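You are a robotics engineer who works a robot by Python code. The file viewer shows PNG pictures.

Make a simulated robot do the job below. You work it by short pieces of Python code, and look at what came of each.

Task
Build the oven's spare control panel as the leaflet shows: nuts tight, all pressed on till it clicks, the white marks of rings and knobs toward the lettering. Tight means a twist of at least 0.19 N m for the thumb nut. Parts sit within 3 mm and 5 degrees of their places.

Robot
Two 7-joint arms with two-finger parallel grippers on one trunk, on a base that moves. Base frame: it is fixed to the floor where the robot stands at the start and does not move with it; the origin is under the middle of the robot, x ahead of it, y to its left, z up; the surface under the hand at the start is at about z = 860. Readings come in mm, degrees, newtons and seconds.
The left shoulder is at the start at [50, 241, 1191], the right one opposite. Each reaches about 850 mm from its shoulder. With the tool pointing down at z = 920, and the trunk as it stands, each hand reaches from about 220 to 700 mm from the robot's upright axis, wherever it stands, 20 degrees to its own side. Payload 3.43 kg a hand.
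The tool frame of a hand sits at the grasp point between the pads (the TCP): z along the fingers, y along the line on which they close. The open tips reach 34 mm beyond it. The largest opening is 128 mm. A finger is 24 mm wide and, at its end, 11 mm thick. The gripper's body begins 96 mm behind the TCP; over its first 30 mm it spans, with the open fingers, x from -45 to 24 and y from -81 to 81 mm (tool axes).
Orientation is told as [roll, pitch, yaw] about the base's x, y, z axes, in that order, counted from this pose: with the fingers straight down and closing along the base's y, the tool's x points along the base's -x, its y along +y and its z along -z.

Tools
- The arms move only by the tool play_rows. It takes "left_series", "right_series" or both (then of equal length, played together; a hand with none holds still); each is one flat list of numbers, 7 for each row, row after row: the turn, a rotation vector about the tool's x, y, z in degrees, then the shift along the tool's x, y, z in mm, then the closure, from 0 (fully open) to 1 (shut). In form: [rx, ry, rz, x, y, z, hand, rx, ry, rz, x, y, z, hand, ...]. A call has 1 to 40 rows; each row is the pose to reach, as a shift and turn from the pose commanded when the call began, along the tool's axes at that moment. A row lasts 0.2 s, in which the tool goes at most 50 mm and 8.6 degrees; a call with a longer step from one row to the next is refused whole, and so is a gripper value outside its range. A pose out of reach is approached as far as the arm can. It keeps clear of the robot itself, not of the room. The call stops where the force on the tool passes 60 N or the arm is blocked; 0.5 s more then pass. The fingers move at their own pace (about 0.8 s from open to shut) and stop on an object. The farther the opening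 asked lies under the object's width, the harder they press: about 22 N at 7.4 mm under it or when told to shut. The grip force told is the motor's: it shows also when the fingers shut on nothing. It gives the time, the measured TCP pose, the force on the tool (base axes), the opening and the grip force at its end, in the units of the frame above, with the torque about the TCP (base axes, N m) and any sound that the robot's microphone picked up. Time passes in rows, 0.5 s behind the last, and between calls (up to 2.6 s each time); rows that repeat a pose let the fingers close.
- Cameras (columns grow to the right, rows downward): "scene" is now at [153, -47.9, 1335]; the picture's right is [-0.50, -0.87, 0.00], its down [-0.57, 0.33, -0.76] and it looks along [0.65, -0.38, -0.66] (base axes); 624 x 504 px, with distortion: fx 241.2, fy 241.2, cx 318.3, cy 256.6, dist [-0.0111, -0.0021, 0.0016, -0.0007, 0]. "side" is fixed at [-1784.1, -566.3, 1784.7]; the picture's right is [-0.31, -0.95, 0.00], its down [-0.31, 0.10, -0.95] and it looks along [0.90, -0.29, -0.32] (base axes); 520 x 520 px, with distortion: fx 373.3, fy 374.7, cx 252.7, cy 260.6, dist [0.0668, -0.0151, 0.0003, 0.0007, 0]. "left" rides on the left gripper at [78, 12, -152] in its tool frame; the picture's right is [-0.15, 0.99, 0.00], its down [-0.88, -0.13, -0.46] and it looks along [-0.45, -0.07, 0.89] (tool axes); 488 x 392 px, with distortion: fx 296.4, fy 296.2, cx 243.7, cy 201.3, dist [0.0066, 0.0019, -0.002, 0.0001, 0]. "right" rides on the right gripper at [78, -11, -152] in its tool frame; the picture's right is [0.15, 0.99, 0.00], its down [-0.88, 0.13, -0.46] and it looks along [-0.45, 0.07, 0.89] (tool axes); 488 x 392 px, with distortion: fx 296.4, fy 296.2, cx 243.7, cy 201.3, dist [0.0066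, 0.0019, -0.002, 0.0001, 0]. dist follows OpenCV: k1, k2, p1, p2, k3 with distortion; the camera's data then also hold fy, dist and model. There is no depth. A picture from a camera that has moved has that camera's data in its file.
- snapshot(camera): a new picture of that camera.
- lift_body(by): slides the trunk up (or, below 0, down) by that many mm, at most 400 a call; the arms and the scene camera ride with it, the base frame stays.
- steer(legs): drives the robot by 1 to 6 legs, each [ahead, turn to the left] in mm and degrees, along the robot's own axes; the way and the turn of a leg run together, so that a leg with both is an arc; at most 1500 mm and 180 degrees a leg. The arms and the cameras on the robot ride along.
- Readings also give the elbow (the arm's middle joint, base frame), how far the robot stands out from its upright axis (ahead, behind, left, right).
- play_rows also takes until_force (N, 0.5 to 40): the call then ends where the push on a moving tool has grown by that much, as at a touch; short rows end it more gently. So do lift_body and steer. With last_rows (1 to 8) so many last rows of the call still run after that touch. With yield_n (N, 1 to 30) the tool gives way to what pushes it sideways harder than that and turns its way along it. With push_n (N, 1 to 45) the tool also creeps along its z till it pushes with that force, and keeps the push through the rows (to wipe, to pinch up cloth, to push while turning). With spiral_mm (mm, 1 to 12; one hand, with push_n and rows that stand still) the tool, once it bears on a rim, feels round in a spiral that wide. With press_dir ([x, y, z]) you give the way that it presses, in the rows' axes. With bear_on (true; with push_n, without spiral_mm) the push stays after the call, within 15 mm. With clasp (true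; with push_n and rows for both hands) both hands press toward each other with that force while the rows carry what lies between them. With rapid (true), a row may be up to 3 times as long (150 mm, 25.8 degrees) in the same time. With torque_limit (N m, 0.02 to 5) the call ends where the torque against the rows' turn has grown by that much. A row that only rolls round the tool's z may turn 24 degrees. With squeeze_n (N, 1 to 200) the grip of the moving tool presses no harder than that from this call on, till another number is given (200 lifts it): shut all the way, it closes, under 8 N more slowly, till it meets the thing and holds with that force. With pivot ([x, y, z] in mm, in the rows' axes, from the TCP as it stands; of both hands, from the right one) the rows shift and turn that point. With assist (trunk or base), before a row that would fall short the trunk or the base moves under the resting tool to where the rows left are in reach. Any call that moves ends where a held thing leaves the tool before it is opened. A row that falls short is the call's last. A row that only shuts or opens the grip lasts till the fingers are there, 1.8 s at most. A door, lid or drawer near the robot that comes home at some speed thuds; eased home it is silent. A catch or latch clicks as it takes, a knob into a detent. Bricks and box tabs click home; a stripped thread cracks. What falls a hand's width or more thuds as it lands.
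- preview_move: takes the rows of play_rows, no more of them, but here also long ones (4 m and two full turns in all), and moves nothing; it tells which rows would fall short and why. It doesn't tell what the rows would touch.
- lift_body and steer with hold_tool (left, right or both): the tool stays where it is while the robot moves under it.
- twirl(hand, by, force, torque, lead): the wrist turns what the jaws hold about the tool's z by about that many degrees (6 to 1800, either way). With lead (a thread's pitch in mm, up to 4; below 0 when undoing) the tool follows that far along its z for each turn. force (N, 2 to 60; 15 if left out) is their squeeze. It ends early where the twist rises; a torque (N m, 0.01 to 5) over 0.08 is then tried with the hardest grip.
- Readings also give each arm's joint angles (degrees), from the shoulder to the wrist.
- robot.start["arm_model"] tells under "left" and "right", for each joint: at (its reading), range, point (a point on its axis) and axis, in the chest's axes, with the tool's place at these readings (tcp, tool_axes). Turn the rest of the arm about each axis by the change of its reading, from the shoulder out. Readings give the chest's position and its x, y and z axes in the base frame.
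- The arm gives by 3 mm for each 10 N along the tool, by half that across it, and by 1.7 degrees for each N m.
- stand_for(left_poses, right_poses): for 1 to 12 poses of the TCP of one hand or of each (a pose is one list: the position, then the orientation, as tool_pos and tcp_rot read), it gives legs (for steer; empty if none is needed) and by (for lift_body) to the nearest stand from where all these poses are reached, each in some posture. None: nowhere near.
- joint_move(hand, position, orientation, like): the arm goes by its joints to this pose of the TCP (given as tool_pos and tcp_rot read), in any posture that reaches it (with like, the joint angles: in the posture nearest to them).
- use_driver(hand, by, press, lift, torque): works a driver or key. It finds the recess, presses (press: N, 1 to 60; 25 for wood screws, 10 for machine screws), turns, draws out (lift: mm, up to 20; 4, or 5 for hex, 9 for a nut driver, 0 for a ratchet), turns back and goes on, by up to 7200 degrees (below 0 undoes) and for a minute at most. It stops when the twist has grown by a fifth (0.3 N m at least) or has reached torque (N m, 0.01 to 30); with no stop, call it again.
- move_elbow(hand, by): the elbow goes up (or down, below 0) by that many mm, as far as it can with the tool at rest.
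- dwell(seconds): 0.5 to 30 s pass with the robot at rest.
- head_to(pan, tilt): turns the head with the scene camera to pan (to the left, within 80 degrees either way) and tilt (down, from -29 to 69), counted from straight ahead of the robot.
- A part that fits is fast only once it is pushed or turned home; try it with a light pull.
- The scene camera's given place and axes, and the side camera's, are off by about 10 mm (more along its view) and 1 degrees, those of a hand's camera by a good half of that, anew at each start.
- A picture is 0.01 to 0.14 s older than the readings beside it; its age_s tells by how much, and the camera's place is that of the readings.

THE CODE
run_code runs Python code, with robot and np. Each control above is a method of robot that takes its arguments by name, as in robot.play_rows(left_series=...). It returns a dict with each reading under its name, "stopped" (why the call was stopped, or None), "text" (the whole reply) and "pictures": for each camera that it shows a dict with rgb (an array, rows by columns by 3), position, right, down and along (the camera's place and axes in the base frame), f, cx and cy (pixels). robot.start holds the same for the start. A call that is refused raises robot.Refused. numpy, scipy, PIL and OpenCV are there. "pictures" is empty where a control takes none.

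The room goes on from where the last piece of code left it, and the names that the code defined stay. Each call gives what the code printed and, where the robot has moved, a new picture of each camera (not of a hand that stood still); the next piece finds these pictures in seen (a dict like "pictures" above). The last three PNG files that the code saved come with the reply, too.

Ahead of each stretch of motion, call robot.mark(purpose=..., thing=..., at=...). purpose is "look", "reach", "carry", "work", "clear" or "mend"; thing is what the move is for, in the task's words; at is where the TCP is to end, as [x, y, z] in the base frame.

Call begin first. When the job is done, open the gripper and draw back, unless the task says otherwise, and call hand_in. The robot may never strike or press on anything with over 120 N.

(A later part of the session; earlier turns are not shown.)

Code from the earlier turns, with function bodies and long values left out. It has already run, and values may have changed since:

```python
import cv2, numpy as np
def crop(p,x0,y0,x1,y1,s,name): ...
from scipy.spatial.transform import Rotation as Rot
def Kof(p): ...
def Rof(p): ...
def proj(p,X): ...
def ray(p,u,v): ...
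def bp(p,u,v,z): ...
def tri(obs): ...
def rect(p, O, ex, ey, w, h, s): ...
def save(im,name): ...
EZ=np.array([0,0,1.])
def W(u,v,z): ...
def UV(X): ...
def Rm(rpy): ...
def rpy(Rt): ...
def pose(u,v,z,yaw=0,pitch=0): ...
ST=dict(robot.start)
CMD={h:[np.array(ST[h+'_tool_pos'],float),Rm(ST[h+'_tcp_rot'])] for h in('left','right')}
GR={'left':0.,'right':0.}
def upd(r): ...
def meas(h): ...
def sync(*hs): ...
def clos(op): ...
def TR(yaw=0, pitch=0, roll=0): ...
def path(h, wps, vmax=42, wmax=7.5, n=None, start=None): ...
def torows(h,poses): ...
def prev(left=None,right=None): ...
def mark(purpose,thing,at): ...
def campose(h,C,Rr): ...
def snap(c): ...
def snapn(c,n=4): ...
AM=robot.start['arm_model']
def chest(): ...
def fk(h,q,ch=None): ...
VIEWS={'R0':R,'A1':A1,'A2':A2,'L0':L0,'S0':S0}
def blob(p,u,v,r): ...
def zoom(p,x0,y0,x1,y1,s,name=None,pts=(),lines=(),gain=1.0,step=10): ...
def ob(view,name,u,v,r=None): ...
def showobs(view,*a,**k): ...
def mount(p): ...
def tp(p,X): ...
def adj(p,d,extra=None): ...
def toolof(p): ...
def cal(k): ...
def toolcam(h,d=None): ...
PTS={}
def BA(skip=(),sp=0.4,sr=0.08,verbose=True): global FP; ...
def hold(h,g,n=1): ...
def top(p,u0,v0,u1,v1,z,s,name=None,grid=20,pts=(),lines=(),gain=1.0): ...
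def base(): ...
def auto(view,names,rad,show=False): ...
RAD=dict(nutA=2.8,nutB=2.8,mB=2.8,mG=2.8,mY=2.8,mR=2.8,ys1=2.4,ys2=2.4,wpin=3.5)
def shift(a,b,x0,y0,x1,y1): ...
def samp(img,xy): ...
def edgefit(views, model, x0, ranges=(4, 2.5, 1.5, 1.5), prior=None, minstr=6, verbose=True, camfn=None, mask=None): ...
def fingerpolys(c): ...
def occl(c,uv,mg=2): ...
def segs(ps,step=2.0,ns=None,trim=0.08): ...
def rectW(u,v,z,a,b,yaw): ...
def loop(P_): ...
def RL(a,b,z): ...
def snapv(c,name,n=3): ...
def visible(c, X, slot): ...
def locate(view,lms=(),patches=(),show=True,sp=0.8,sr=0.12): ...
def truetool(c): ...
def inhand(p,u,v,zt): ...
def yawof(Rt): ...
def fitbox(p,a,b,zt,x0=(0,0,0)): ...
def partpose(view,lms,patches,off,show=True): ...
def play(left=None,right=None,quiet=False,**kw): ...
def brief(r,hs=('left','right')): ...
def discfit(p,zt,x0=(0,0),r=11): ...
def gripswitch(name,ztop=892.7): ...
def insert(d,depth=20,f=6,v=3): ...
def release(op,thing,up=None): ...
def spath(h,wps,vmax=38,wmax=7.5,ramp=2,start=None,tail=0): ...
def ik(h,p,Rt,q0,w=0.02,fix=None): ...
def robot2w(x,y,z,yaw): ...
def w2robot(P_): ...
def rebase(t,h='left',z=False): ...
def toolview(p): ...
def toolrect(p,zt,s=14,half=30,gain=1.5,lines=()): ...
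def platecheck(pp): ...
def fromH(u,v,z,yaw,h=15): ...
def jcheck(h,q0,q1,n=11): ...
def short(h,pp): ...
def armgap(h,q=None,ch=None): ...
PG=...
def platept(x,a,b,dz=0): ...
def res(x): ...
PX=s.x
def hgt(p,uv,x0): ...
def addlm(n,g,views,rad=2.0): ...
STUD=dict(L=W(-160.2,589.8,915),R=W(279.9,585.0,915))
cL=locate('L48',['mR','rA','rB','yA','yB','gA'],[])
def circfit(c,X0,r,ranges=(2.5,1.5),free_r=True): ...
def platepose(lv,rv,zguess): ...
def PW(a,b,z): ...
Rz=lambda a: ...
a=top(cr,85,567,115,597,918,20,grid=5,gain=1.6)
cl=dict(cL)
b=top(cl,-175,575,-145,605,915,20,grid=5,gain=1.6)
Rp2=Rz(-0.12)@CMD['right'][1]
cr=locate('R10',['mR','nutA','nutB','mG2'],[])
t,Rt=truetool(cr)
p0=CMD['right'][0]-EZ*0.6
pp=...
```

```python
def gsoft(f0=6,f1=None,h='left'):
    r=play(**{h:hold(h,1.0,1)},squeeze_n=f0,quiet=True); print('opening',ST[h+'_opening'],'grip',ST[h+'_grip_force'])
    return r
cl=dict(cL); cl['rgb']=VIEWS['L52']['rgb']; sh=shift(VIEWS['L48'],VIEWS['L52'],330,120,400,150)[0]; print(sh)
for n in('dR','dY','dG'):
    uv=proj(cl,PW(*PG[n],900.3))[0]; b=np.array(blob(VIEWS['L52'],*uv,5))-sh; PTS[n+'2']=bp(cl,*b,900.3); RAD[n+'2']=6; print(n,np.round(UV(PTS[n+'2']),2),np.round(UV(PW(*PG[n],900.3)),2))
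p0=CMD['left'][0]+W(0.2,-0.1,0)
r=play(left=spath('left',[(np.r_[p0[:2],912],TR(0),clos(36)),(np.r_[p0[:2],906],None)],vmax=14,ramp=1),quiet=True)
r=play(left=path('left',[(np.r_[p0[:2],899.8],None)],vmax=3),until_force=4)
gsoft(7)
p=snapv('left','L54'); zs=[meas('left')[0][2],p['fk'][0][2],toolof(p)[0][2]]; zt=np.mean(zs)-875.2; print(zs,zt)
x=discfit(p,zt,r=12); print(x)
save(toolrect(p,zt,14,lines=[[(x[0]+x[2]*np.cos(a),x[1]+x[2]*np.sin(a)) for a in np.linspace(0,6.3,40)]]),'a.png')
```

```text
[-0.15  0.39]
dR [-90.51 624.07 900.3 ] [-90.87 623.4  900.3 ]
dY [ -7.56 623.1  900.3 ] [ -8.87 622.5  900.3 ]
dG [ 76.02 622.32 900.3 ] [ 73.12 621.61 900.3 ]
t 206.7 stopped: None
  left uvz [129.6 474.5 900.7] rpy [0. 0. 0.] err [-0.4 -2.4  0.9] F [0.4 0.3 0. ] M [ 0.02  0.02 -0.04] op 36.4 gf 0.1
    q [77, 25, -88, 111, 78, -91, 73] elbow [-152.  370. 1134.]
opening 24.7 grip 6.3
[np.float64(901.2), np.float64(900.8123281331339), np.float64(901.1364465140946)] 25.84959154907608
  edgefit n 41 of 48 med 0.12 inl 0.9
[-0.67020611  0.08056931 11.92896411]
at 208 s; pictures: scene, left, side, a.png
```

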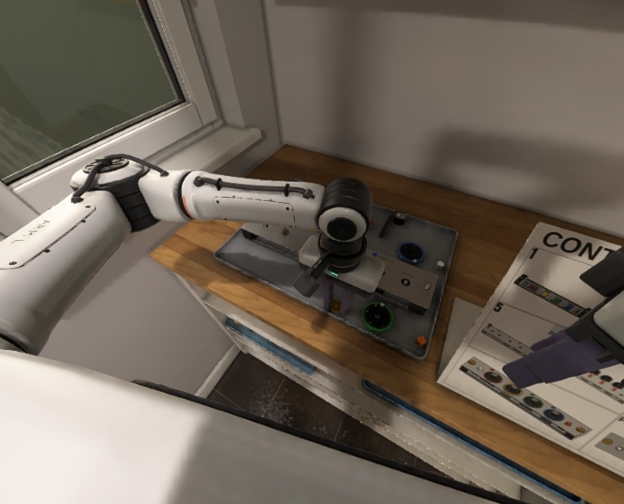

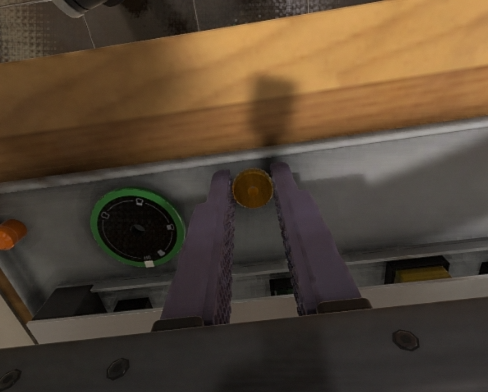

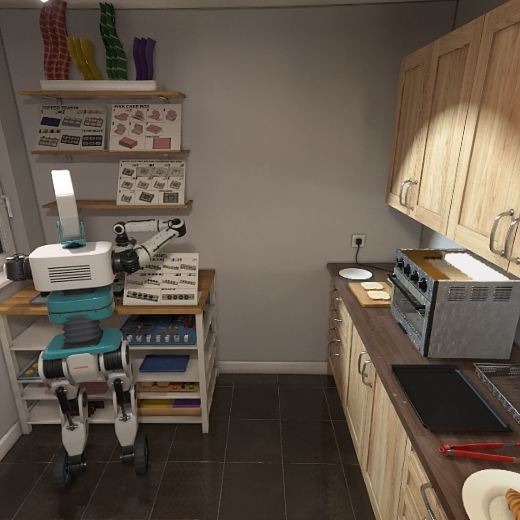

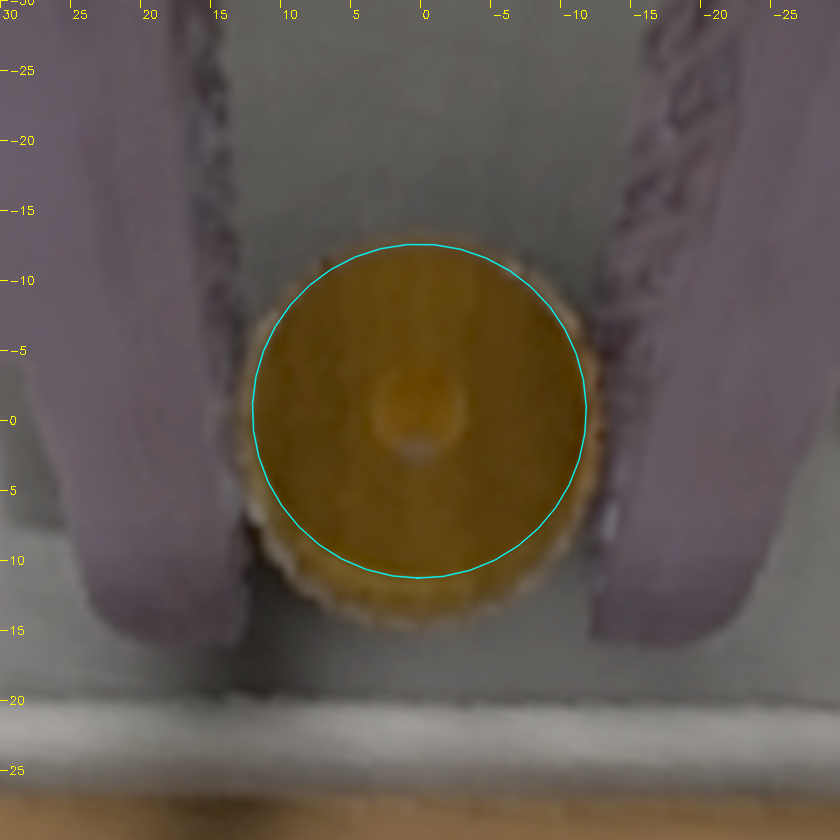

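```python
import inspect
print(CMD['left'], GR, meas('left'))
print({k:np.round(UV(v),1) for k,v in PTS.items()})
print(RAD)
print(STUD, PG)
```

```text
[array([ 406.1508354 , -281.73588501,  899.8       ]), array([[-0.94264149,  0.33380686,  0.        ],
       [ 0.33380686,  0.94264149,  0.        ],
       [ 0.        ,  0.        , -1.        ]])] {'left': 1.0, 'right': 0.6875} (array([ 404. , -280.6,  901.2]), array([[-0.94264149,  0.33380686,  0.        ],
       [ 0.33380686,  0.94264149,  0.        ],
       [ 0.        ,  0.        , -1.        ]]))
{'dR': array([222.3, 548.7, 873.5]), 'dY': array([139.5, 543. , 872. ]), 'dG': array([ 57.7, 537.7, 870.2]), 'hY': array([108.9, 579.7, 870.8]), 'hG': array([ 27.2, 574.9, 869.3]), 'nutA': array([129.8, 477. , 875.2]), 'mB': array([243.6, 672.1, 871.2]), 'mR': array([104.9, 726.6, 871. ]), 'nutB': array([  8.7, 793.8, 875.7]), 'h0': array([288.2, 587.3, 873.6]), 'dB': array([-24.1, 532.2, 868. ]), 'h1': array([-151.6,  558.2,  864.6]), 'mY': array([-92.5, 732.1, 870.7]), 'ys1': array([-22.7, 488.4, 892.1]), 'ys2': array([ 18.2, 479.5, 892.2]), 'wpin': array([-118.3,  488. ,  894.8]), 'gs1': array([285.6, 769.3, 893.5]), 'wcap': array([297.4, 683.1, 877.2]), 'bs1': array([226.2, 765.9, 893. ]), 'mG2': array([212. , 526.1, 871.2]), 'bulb': array([ 90.1, 667.1, 899.2]), 'gA': array([ 82.4, 582.6, 897.5]), 'gB': array([116.5, 582. , 897.5]), 'rB': array([-41.4, 583.2, 897.5]), 'bA': array([181.4, 562. , 897.5]), 'bB': array([181.8, 600. , 897.5]), 'rA': array([-85.9, 584.4, 897.5]), 'yB': array([ 18.8, 603.4, 897.5]), 'yA': array([ 17.3, 561.7, 897.5]), 'studL': array([-160.2,  589.8,  915. ]), 'dR2': array([-90.5, 624.1, 900.3]), 'dY2': array([ -7.6, 623.1, 900.3]), 'dG2': array([ 76. , 622.3, 900.3])}
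{'nutA': 2.8, 'nutB': 2.8, 'mB': 2.8, 'mG': 2.8, 'mY': 2.8, 'mR': 2.8, 'ys1': 2.4, 'ys2': 2.4, 'wpin': 3.5, 'mG2': 3.0, 'bulb': 2.6, 'wcap': 7.5, 'gs1': 2.3, 'bs1': 2.3, 'gs2': 2.3, 'gA': 2.2, 'gB': 2.2, 'rA': 2.2, 'rB': 2.2, 'bA': 2.2, 'bB': 2.2, 'yB': 2.2, 'yA': 2.2, 'dR2': 6, 'dY2': 6, 'dG2': 6}
{'L': array([609.4458103, -45.8681187, 915.       ]), 'R': array([ 458.01273239, -459.12236601,  915.        ])} {'dY': (-69.1, 34.35), 'dG': (12.9, 34.35), 'dB': (94.9, 34.35), 'hY': (-41, -4.5), 'hG': (41, -4.5), 'dR': (-151.1, 34.35), 'hR': (-123, -4.5), 'hB': (123, -4.5), 'hW': (-178.6, -4.5), 'hP': (178.6, -4.5), 'h0': (-220.05, 0), 'h1': (220.05, 0)}
at 208 s; pictures: none, as the robot has not moved
```

```python
from PIL import Image
ps=robot.snapshot(camera='scene')['pictures']['scene']
pl=robot.snapshot(camera='left')['pictures']['left']
Image.fromarray(ps['rgb']).resize((1248,1008),Image.LANCZOS).save('s.png')
Image.fromarray(pl['rgb']).resize((976,784),Image.LANCZOS).save('l.png')
```

```text
at 208 s; pictures: s.png, l.png
```

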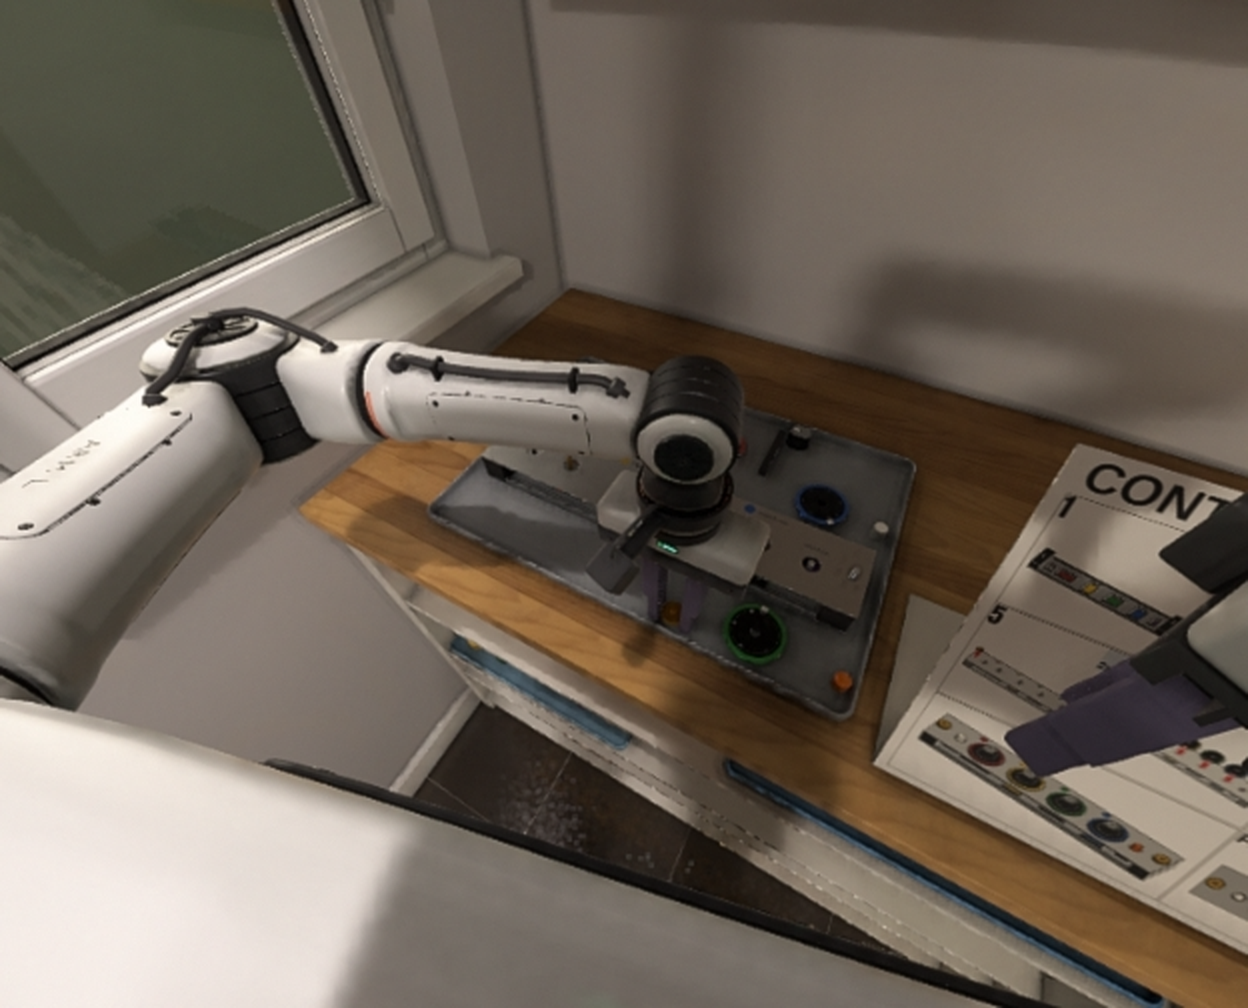

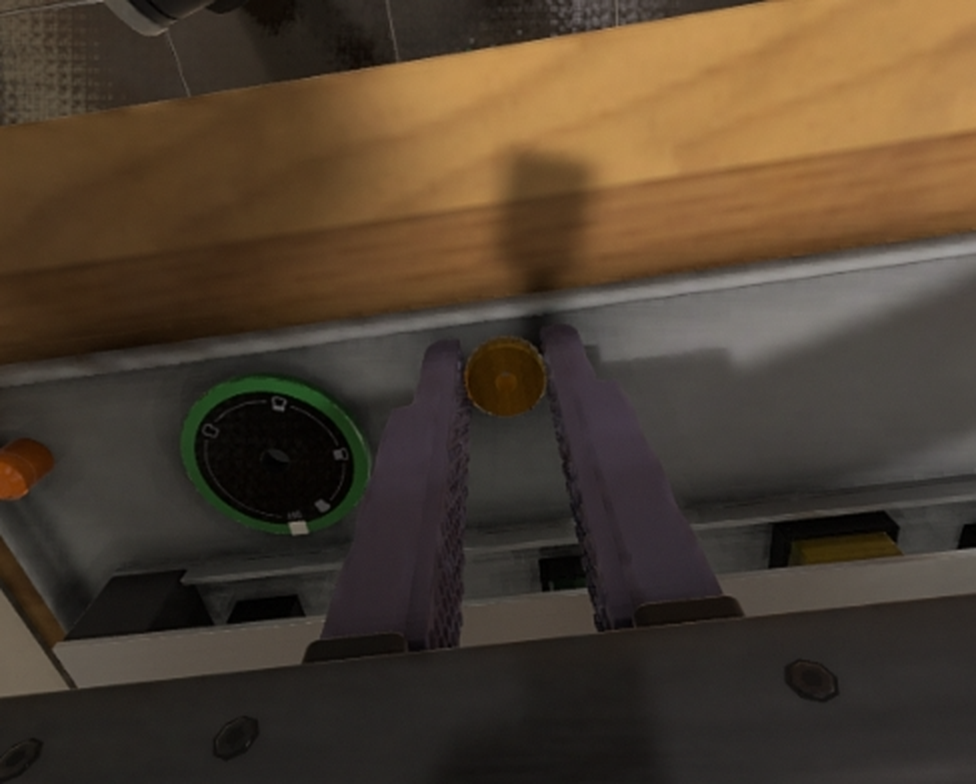

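```python
OFFN=np.array([-0.67,0.08,38.3])
Rt0=TR(0)
tgt=STUD['L']-Rt0@OFFN+EZ*30
print(UV(tgt))
p0=CMD['left'][0]
wps=[(p0+EZ*30,Rt0,1.0),(W(95,495,972),Rt0,1.0),(W(-40,550,992),Rt0,1.0),(W(-140,583,992),Rt0,1.0),(tgt,Rt0,1.0)]
pp=spath('left',wps,vmax=36,tail=1)
print(short('left',pp))
q,*rest=ik('left',tgt,Rt0,ST['left_joint angles'])
print(np.round(q),rest)
```

```text
[-160.12  589.13  983.3 ]
(14, 'every row is in reach')
[ 87.  45. -80.  76.  86. -97.  17.] [np.float64(0.015806183691618982)]
at 208 s; pictures: scene, side
```

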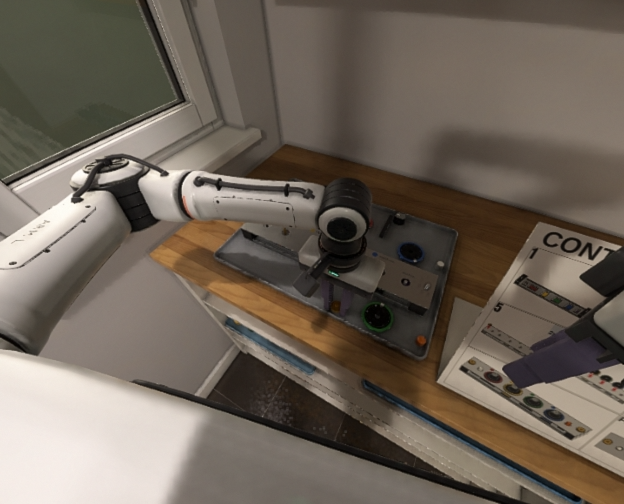

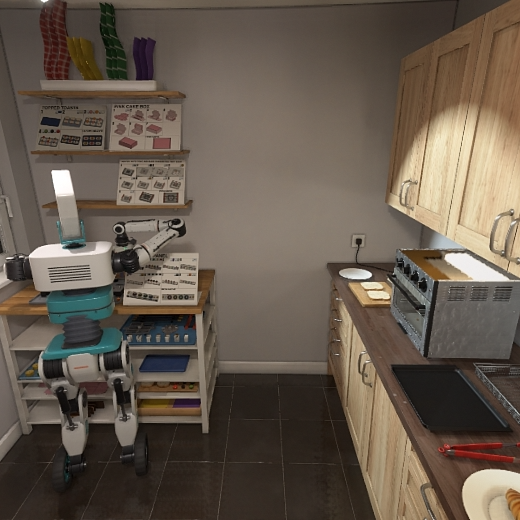

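```python
print(AM['left']['range'], np.round(ST['left_joint angles']), UV(ST['left_elbow']))
for z in (983,939):
    t=tgt.copy(); t[2]=z
    q,e=ik('left',t,Rt0,ST['left_joint angles']); print(np.round(q),e,[np.round(UV(x)).tolist() for x in fk('left',q)[2]])
```

```text
[[-66.0, 170.0], [-23.0, 147.0], [-147.0, 147.0], [2.0, 144.0], [-164.0, 164.0], [-115.0, 115.0], [-172.0, 172.0]] [ 77.  25. -88. 111.  78. -91.  73.] [-152.39132048  369.526204   1133.9       ]
[ 87.  45. -80.  76.  86. -97.  17.] 0.015805079795733097 [[86.0, 133.0, 1196.0], [23.0, 119.0, 1196.0], [-56.0, 167.0, 1192.0], [-230.0, 298.0, 1186.0], [-220.0, 396.0, 1196.0], [-160.0, 589.0, 1219.0], [-160.0, 589.0, 1164.0]]
[ 83.  45. -82.  76.  84. -91.  17.] 0.015903404401745928 [[86.0, 133.0, 1196.0], [23.0, 119.0, 1196.0], [-56.0, 167.0, 1188.0], [-230.0, 297.0, 1170.0], [-220.0, 394.0, 1170.0], [-160.0, 589.0, 1175.0], [-160.0, 589.0, 1120.0]]
at 208 s; pictures: none, as the robot has not moved
```

```python
mark('carry','thumb nut',STUD['L']-Rt0@OFFN)
r=play(left=pp)
p=snapv('left','L55',4)
c=cal('L55')
uv=proj(c,np.array([STUD['L'],W(-120,584.4,908),PW(*PG['dR'],900.5)]))
print(uv)
Image.fromarray(p['rgb']).resize((976,784),Image.LANCZOS).save('l.png')
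zoom(p,170,130,330,290,6,name='z.png',pts=uv,gain=1.4)
```

```text
t 211.4 stopped: None
  left uvz [-160.6  586.5  984.4] rpy [-0.2  0.  -0.1] err [-0.5 -2.6  1.1] F [-0.8 -0.3 -0.5] M [ 0.01 -0.03 -0.01] op 24.7 gf 6.4
    q [86, 46, -80, 77, 86, -97, 17] elbow [-232.  294. 1184.]
[[250.55380427 168.19960238]
 [198.70287632 165.74005433]
 [176.96473472 209.04262669]]
at 211 s; pictures: scene, left, side, l.png, z.png
```

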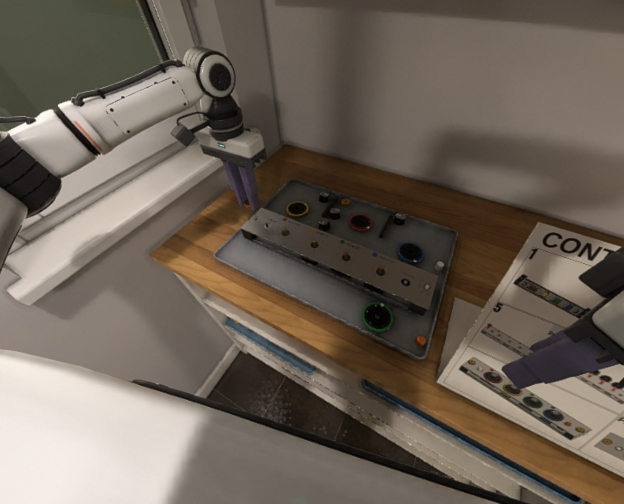

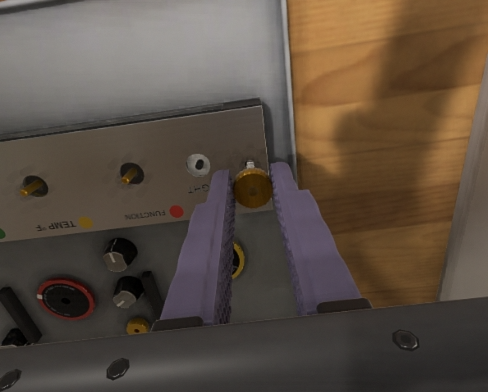

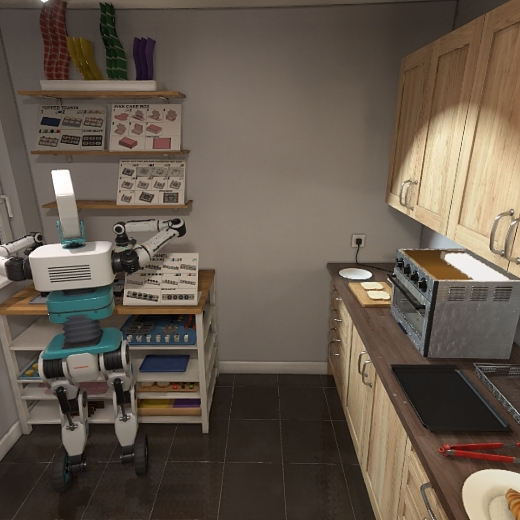

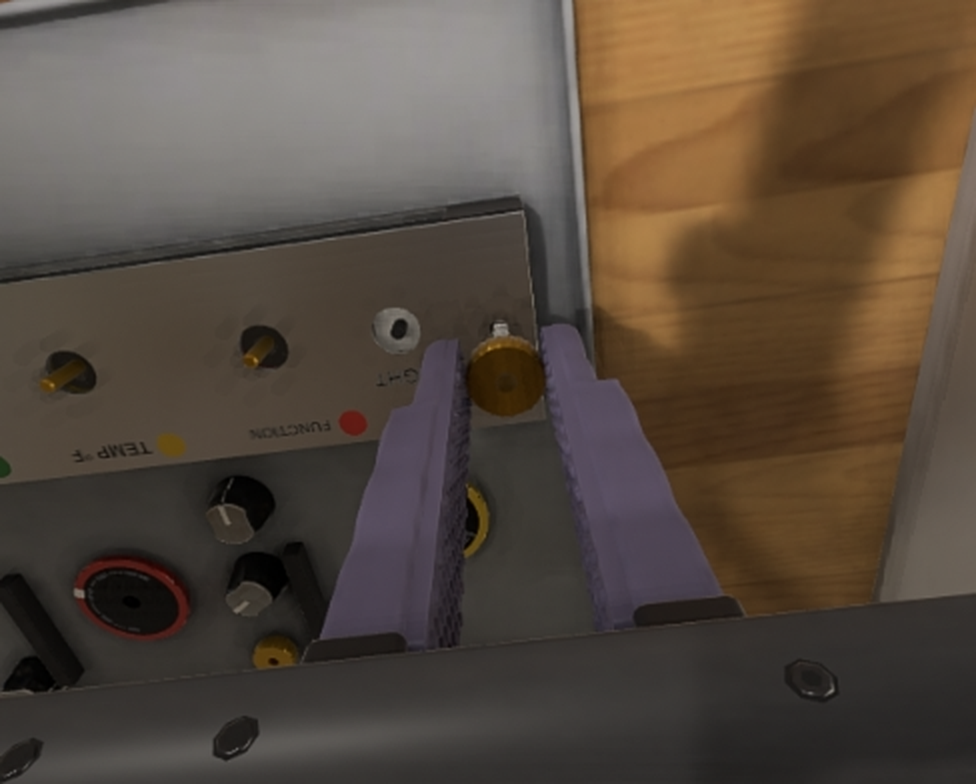

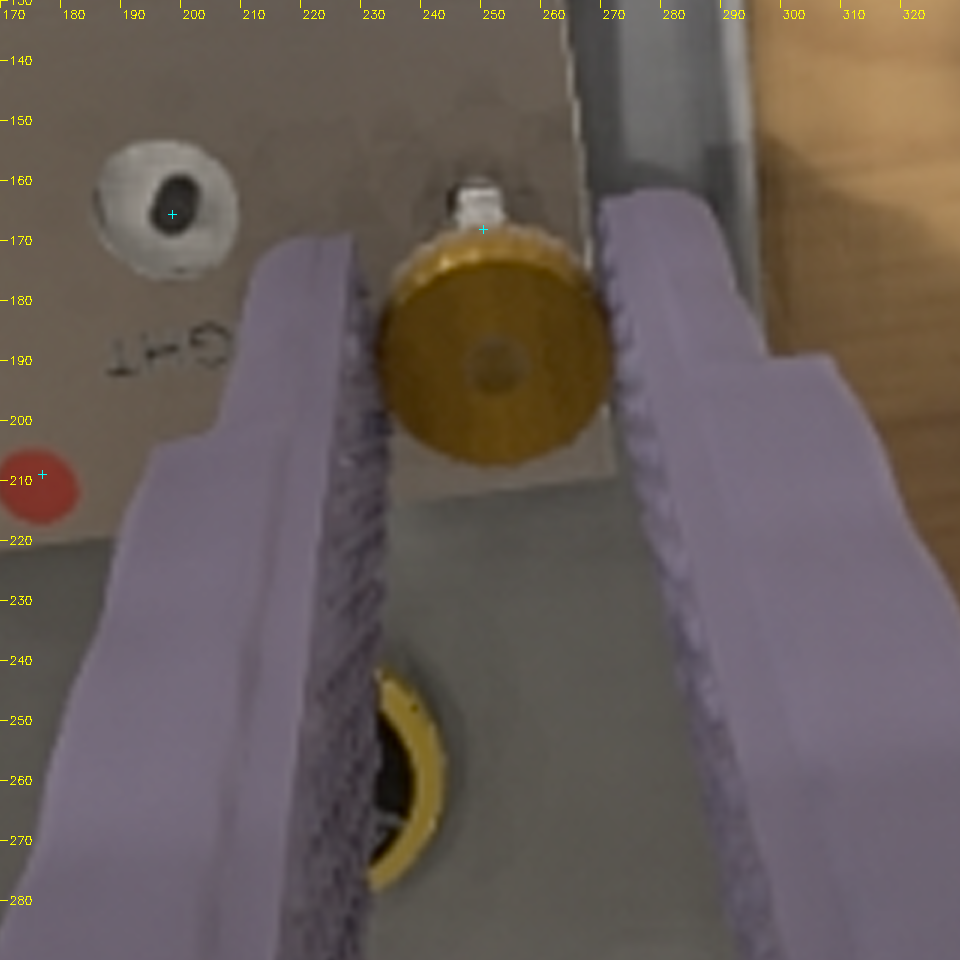

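```python
c=locate('L55',['mR','nutB'])
t,Rt=truetool(c); print(np.round(UV(t),2),np.round(rpy(Rt)+[0,0,19.5],2))
print('nut',discfit(p,25.85,(-0.67,0.08),12.5))
for n in ['dR','dY']:
    x=circfit(c,PW(*PG[n],900.5),6); print(n,np.round(x,2),np.round(UV(PW(*PG[n],900.5)),2))
for n in ['hW','hR','hY']:
    x=circfit(c,PW(*PG[n],900.5),9.2); print(n,np.round(x,2),np.round(UV(PW(*PG[n],900.5)),2))
th=np.linspace(0,2*np.pi,40)
circ=lambda X,r:np.array([X+W(r*np.cos(a),r*np.sin(a),0) for a in th])
S=STUD['L']
zoom(p,236,150,266,180,30,name='z.png',lines=[proj(c,circ(S,3)),proj(c,circ(S-EZ*14.5,3)),proj(c,circ(S-EZ*14.5,4))],gain=1.4,step=2)
```

```text
locate L55 [ 0.32 -0.26  0.3  -0.05 -0.07 -0.01] {'mR': [0.1, -0.1]}
[-161.4   587.69  983.76] [-0.21  0.08 -0.02]
  edgefit n 40 of 48 med 0.14 inl 0.8
nut [-0.86491382  0.17029048 12.12770573]
dR [-90.4  624.86   6.02] [-90.87 623.4  900.5 ]
dY [ -7.5  623.94   5.94] [ -8.87 622.5  900.5 ]
hW [-118.34  585.98    9.89] [-118.79  584.85  900.5 ]
hR [-63.47 584.86   9.58] [-63.19 584.24 900.5 ]
hY [ 19.82 584.26   9.94] [ 18.8  583.35 900.5 ]
at 211 s; pictures: z.png
```

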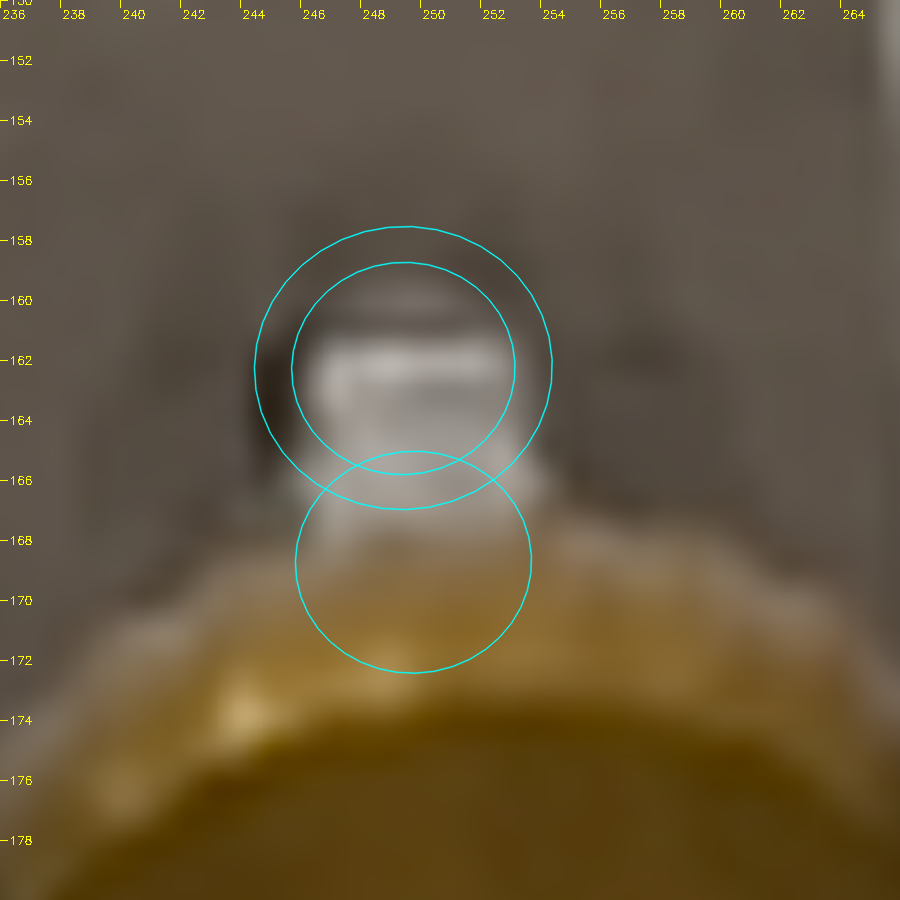

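```python
PTS['dR2']=W(-90.4,624.86,900.5); PTS['dY2']=W(-7.5,623.94,900.5)
for n in ['dR2','dY2']: addlm(n,PTS[n],['L55'],5.8)
PTS['wp2']=bp(c,199.2,164.2,903); RAD['wp2']=3.4
addlm('wp2',PTS['wp2'],['L55'],3.2)
STUD['L']=W(-160.35,589.9,915)
OFFN=np.array([-0.8,0.12,38.3])
X=t+Rt@OFFN; d=UV(STUD['L']-X); print(np.round(UV(X),2),np.round(d,2))
p1=CMD['left'][0]+W(d[0]*0.75,d[1]*0.75,d[2]+3.5)
r=play(left=spath('left',[(p1,Rt0,1.0)],vmax=12,tail=1))
snapv('left','L56',4)
c,t,Rt,X=partpose('L56',['dR2','dY2','wp2','mR'],[],OFFN)
print(np.round(UV(STUD['L']-X),2))
```

```text
dR2 [[-90.46, 624.77]]
dY2 [[-7.53, 623.84]]
wp2 [[-120.5, 584.63]]
[-161.37  588.43  945.46] [  1.02   1.47 -30.46]
t 212.9 stopped: None
  left uvz [-159.5  588.8  955.8] rpy [ 0.   0.  -0.1] err [-0.2 -1.4 -0.5] F [ 1.2  0.2 -1. ] M [ 0.01 -0.03  0.  ] op 24.7 gf 6.4
    q [84, 45, -80, 76, 84, -94, 17] elbow [-230.  296. 1174.]
  locate L56 [-1.36  0.27  1.07 -0.05 -0.   -0.04] {'dR2': [-0.0, -0.0], 'dY2': [0.2, -0.0], 'wp2': [-0.3, 0.2], 'mR': [0.0, -0.2]}
  tool [-160.38  590.49  956.04] [-0.13 -0.02  0.03] cmd [-159.35  590.23  956.34] part [-160.41  591.31  917.74]
[ 0.06 -1.41 -2.74]
at 213 s; pictures: scene, left, side
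```

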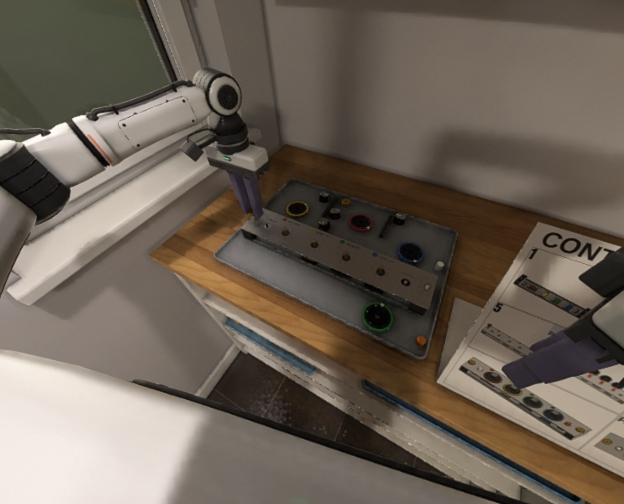

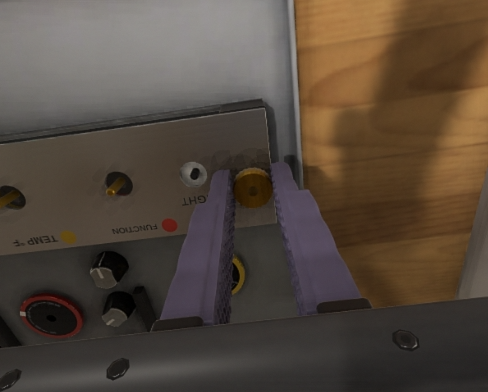

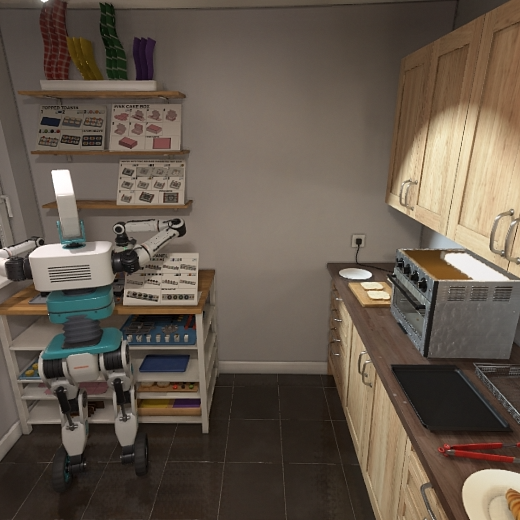

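```python
def insert2(d,depth=20,f=6,v=3,**kw):
    p0=CMD['left'][0]+W(d[0],d[1],0)
    return play(left=path('left',[(p0-EZ*0.7,None),(p0-EZ*depth,None)],vmax=v),until_force=f,**kw)
r=insert2((0.05,-1.25),depth=12,f=4,v=1.5,squeeze_n=15)
snapv('left','L57',4)
c,t,Rt,X=partpose('L57',['dR2','dY2','wp2','mR'],[],OFFN)
print(np.round(UV(STUD['L']-X),2)); print(discfit(VIEWS['L57'],25.85,(-0.67,0.08),12.3))
zoom(VIEWS['L57'],210,150,300,230,10,name='z.png',gain=1.4)
```

```text
t 215.3 stopped: None
  left uvz [-159.   588.3  944.4] rpy [ 0.1 -0.1 -0.1] err [ 0.3 -0.7  0.1] F [-1.9  2.   0.3] M [0.04 0.09 0.03] op 24.6 gf 13.1
    q [82, 46, -80, 77, 84, -93, 18] elbow [-228.  297. 1168.]
  locate L57 [ 0.05 -0.07  0.48 -0.03 -0.04 -0.01] {'dR2': [0.1, -0.1], 'dY2': [0.1, -0.0], 'wp2': [-0.1, 0.1], 'mR': [0.0, -0.0]}
  tool [-159.72  589.63  944.48] [ 0.05 -0.18 -0.03] cmd [-159.3   588.98  944.34] part [-159.87  590.55  906.18]
[-0.48 -0.65  8.82]
  edgefit n 33 of 48 med 0.27 inl 0.79
[ 0.02170866  0.13787897 12.74373036]
at 215 s; pictures: scene, left, side, z.png
```

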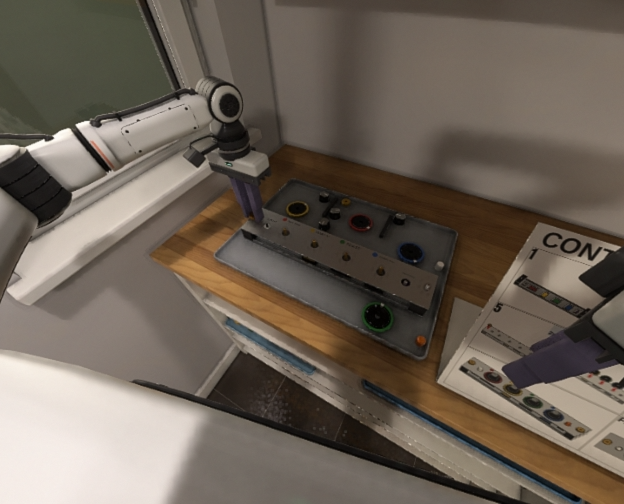

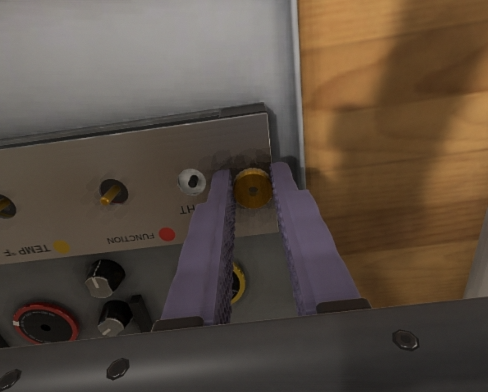

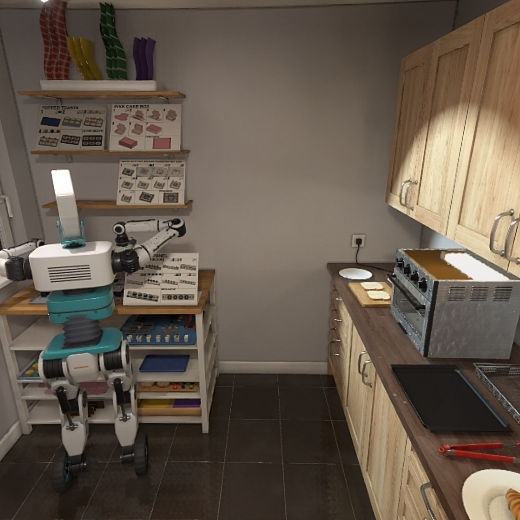

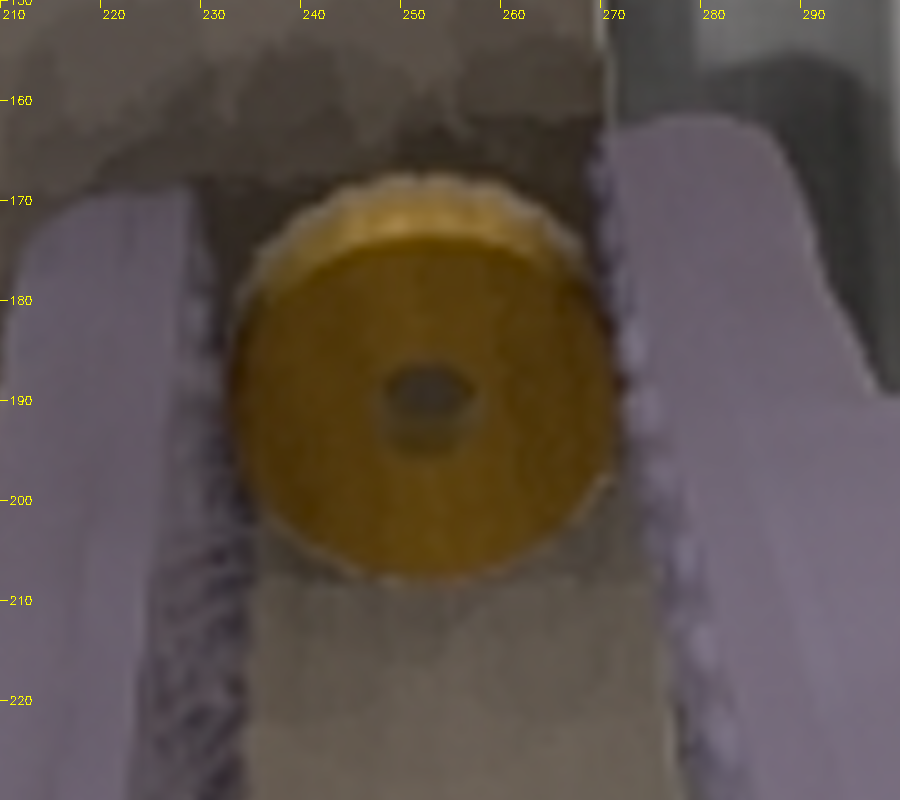

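```python
r=insert2((-0.2,0.1),depth=7,f=4,v=1.2)
snapv('left','L58',4)
c,t,Rt,X=partpose('L58',['dR2','dY2','wp2','mR'],[],OFFN)
print(np.round(UV(STUD['L']-X),2)); print(discfit(VIEWS['L58'],25.85,(-0.67,0.08),12.3))
zoom(VIEWS['L58'],210,150,300,230,10,name='z.png',gain=1.4)
```

```text
t 216.7 stopped: stopped in row 5 (left hand): the force on the tool changed by as much as was asked; the c
  left uvz [-159.4  587.3  944.1] rpy [ 0.1  0.  -0.1] err [-0.1 -1.7 -0.2] F [-0.1 -0.6  0. ] M [-0.    0.06  0.01] op 24.2 gf 12.4
    q [82, 46, -80, 77, 84, -93, 18] elbow [-231.  293. 1168.]
  locate L58 [-0.54  0.34  0.82 -0.03 -0.06  0.02] {'dR2': [0.0, -0.1], 'dY2': [0.1, 0.0], 'wp2': [-0.2, 0.1], 'mR': [0.1, -0.1]}
  tool [-160.15  589.69  942.98] [-0.03 -0.1  -0.05] cmd [-159.3   588.98  944.34] part [-160.25  590.55  904.68]
[-0.1  -0.65 10.32]
  edgefit n 32 of 48 med 0.22 inl 0.91
[-0.18297437  0.18920573 12.6821316 ]
at 217 s; pictures: scene, side, z.png
```

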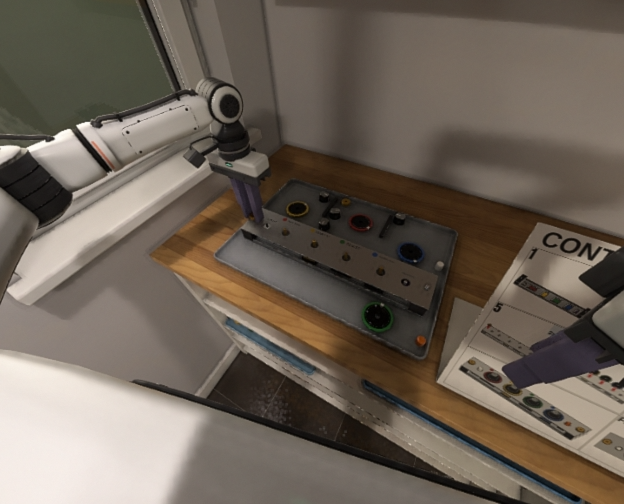

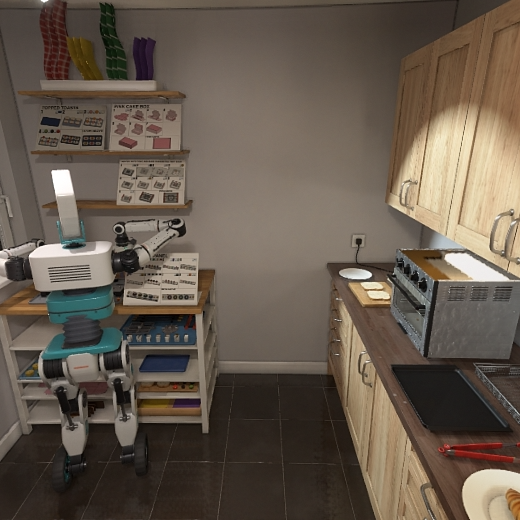

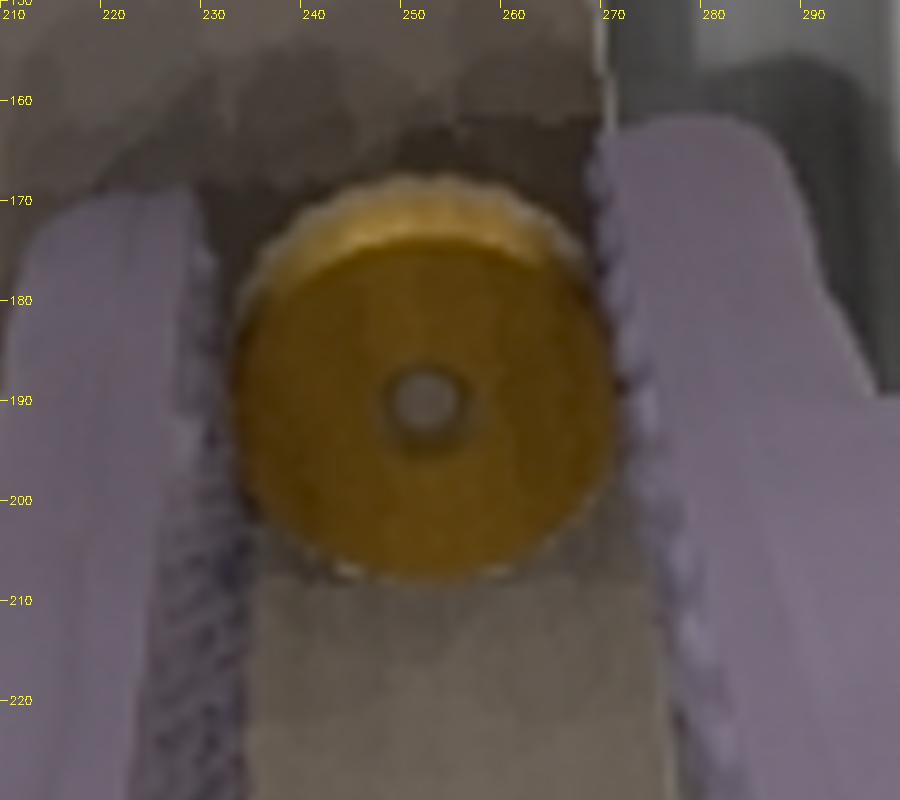

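```python
mark('work','thumb nut',STUD['L']+EZ*24)
r=upd(robot.twirl(hand='left',by=1800,force=12,torque=0.25,lead=1.0))
print(r['text'])
```

```text
time: 275.5
left_tool_pos: [610.0, -47.3, 940.1]
left_tcp_rot: [-0.5, -0.6, 170.2]
left_wrist_force: [0.0, 0.1, -0.3]
left_mean force: [0.07, 0.28, -0.14]
left_moment: [0.03, 0.01, -0.01]
left_opening: 37.8
left_grip_force: 0.1
left_joint angles: [66.8, 39.7, -53.5, 75.6, 66.7, -105.6, -156.4]
left_elbow: [356.6, 96.3, 1107.5]
right_tool_pos: [281.1, -506.2, 1074.0]
right_tcp_rot: [0.1, -0.3, 35.6]
right_wrist_force: [-0.3, 0.0, 0.2]
right_mean force: [-0.01, 0.03, 0.01]
right_moment: [-0.01, 0.02, -0.03]
right_opening: 39.7
right_grip_force: 0.1
right_joint angles: [125.6, 53.3, -98.8, 137.2, 118.9, -88.3, 39.8]
right_elbow: [186.5, -792.5, 1311.1]
trunk travel left (down, up): [-368.0, 33.0]
robot x, y, heading: [25.7, -297.8, -6.3]
stands out: [651.0, 280.0, 499.0, 540.0]
chest position: [28.4, -294.1, 1194.2]
chest axes: [[0.9936, -0.1127, 0.0], [0.1127, 0.9936, 0.0], [0.0, 0.0, 1.0]]
head pan, tilt: [15.1, 52.0]
fingers rolled: 1070.0
strokes: 7
at 276 s; pictures: scene, left, side
```

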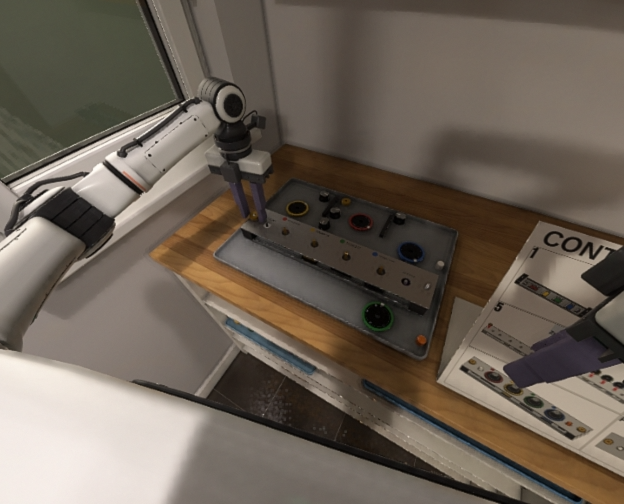

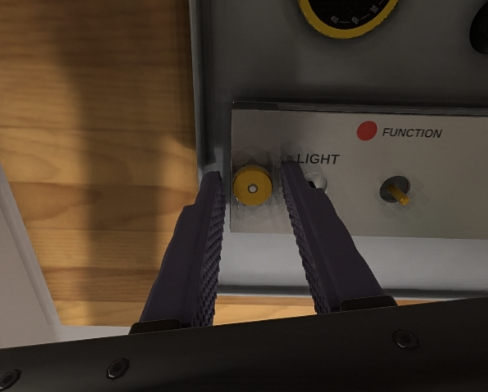

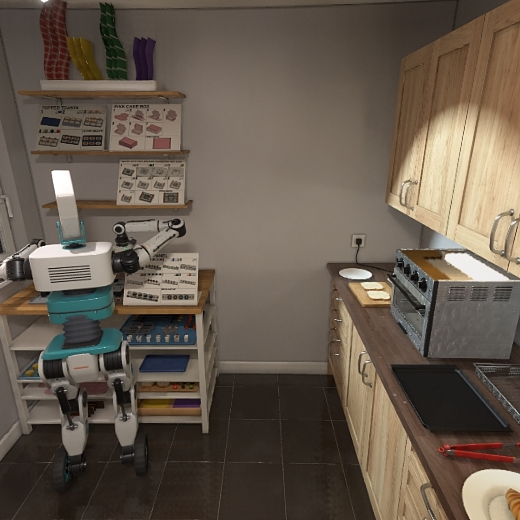

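```python
print(r['stopped'], [k for k in r.keys() if k not in robot.start])
sync('left'); GR['left']=clos(37.8)
p=snapv('left','L59',4)
c=locate('L59',['dR2','dY2','wp2'])
t,Rt=truetool(c); print(np.round(UV(t),2),np.round(rpy(Rt)+[0,0,19.5],2))
S=STUD['L']
zoom(p,215,150,295,225,12,name='z.png',lines=[proj(c,circ(S,3)),proj(c,circ(S-EZ*1,12.5)),proj(c,circ(S-EZ*14.5,12.5))],gain=1.4,step=5)
zoom(p,215,150,295,225,12,name='z2.png',gain=1.4,step=5)
```

```text
None ['left_mean force', 'right_mean force', 'fingers rolled', 'strokes']
  locate L59 [ 0.32  0.29 -0.06  0.02 -0.02 -0.01] {'dR2': [0.0, 0.0]}
[-160.17  589.89  940.78] [ -0.42  -0.58 189.67]
at 276 s; pictures: z.png, z2.png
```

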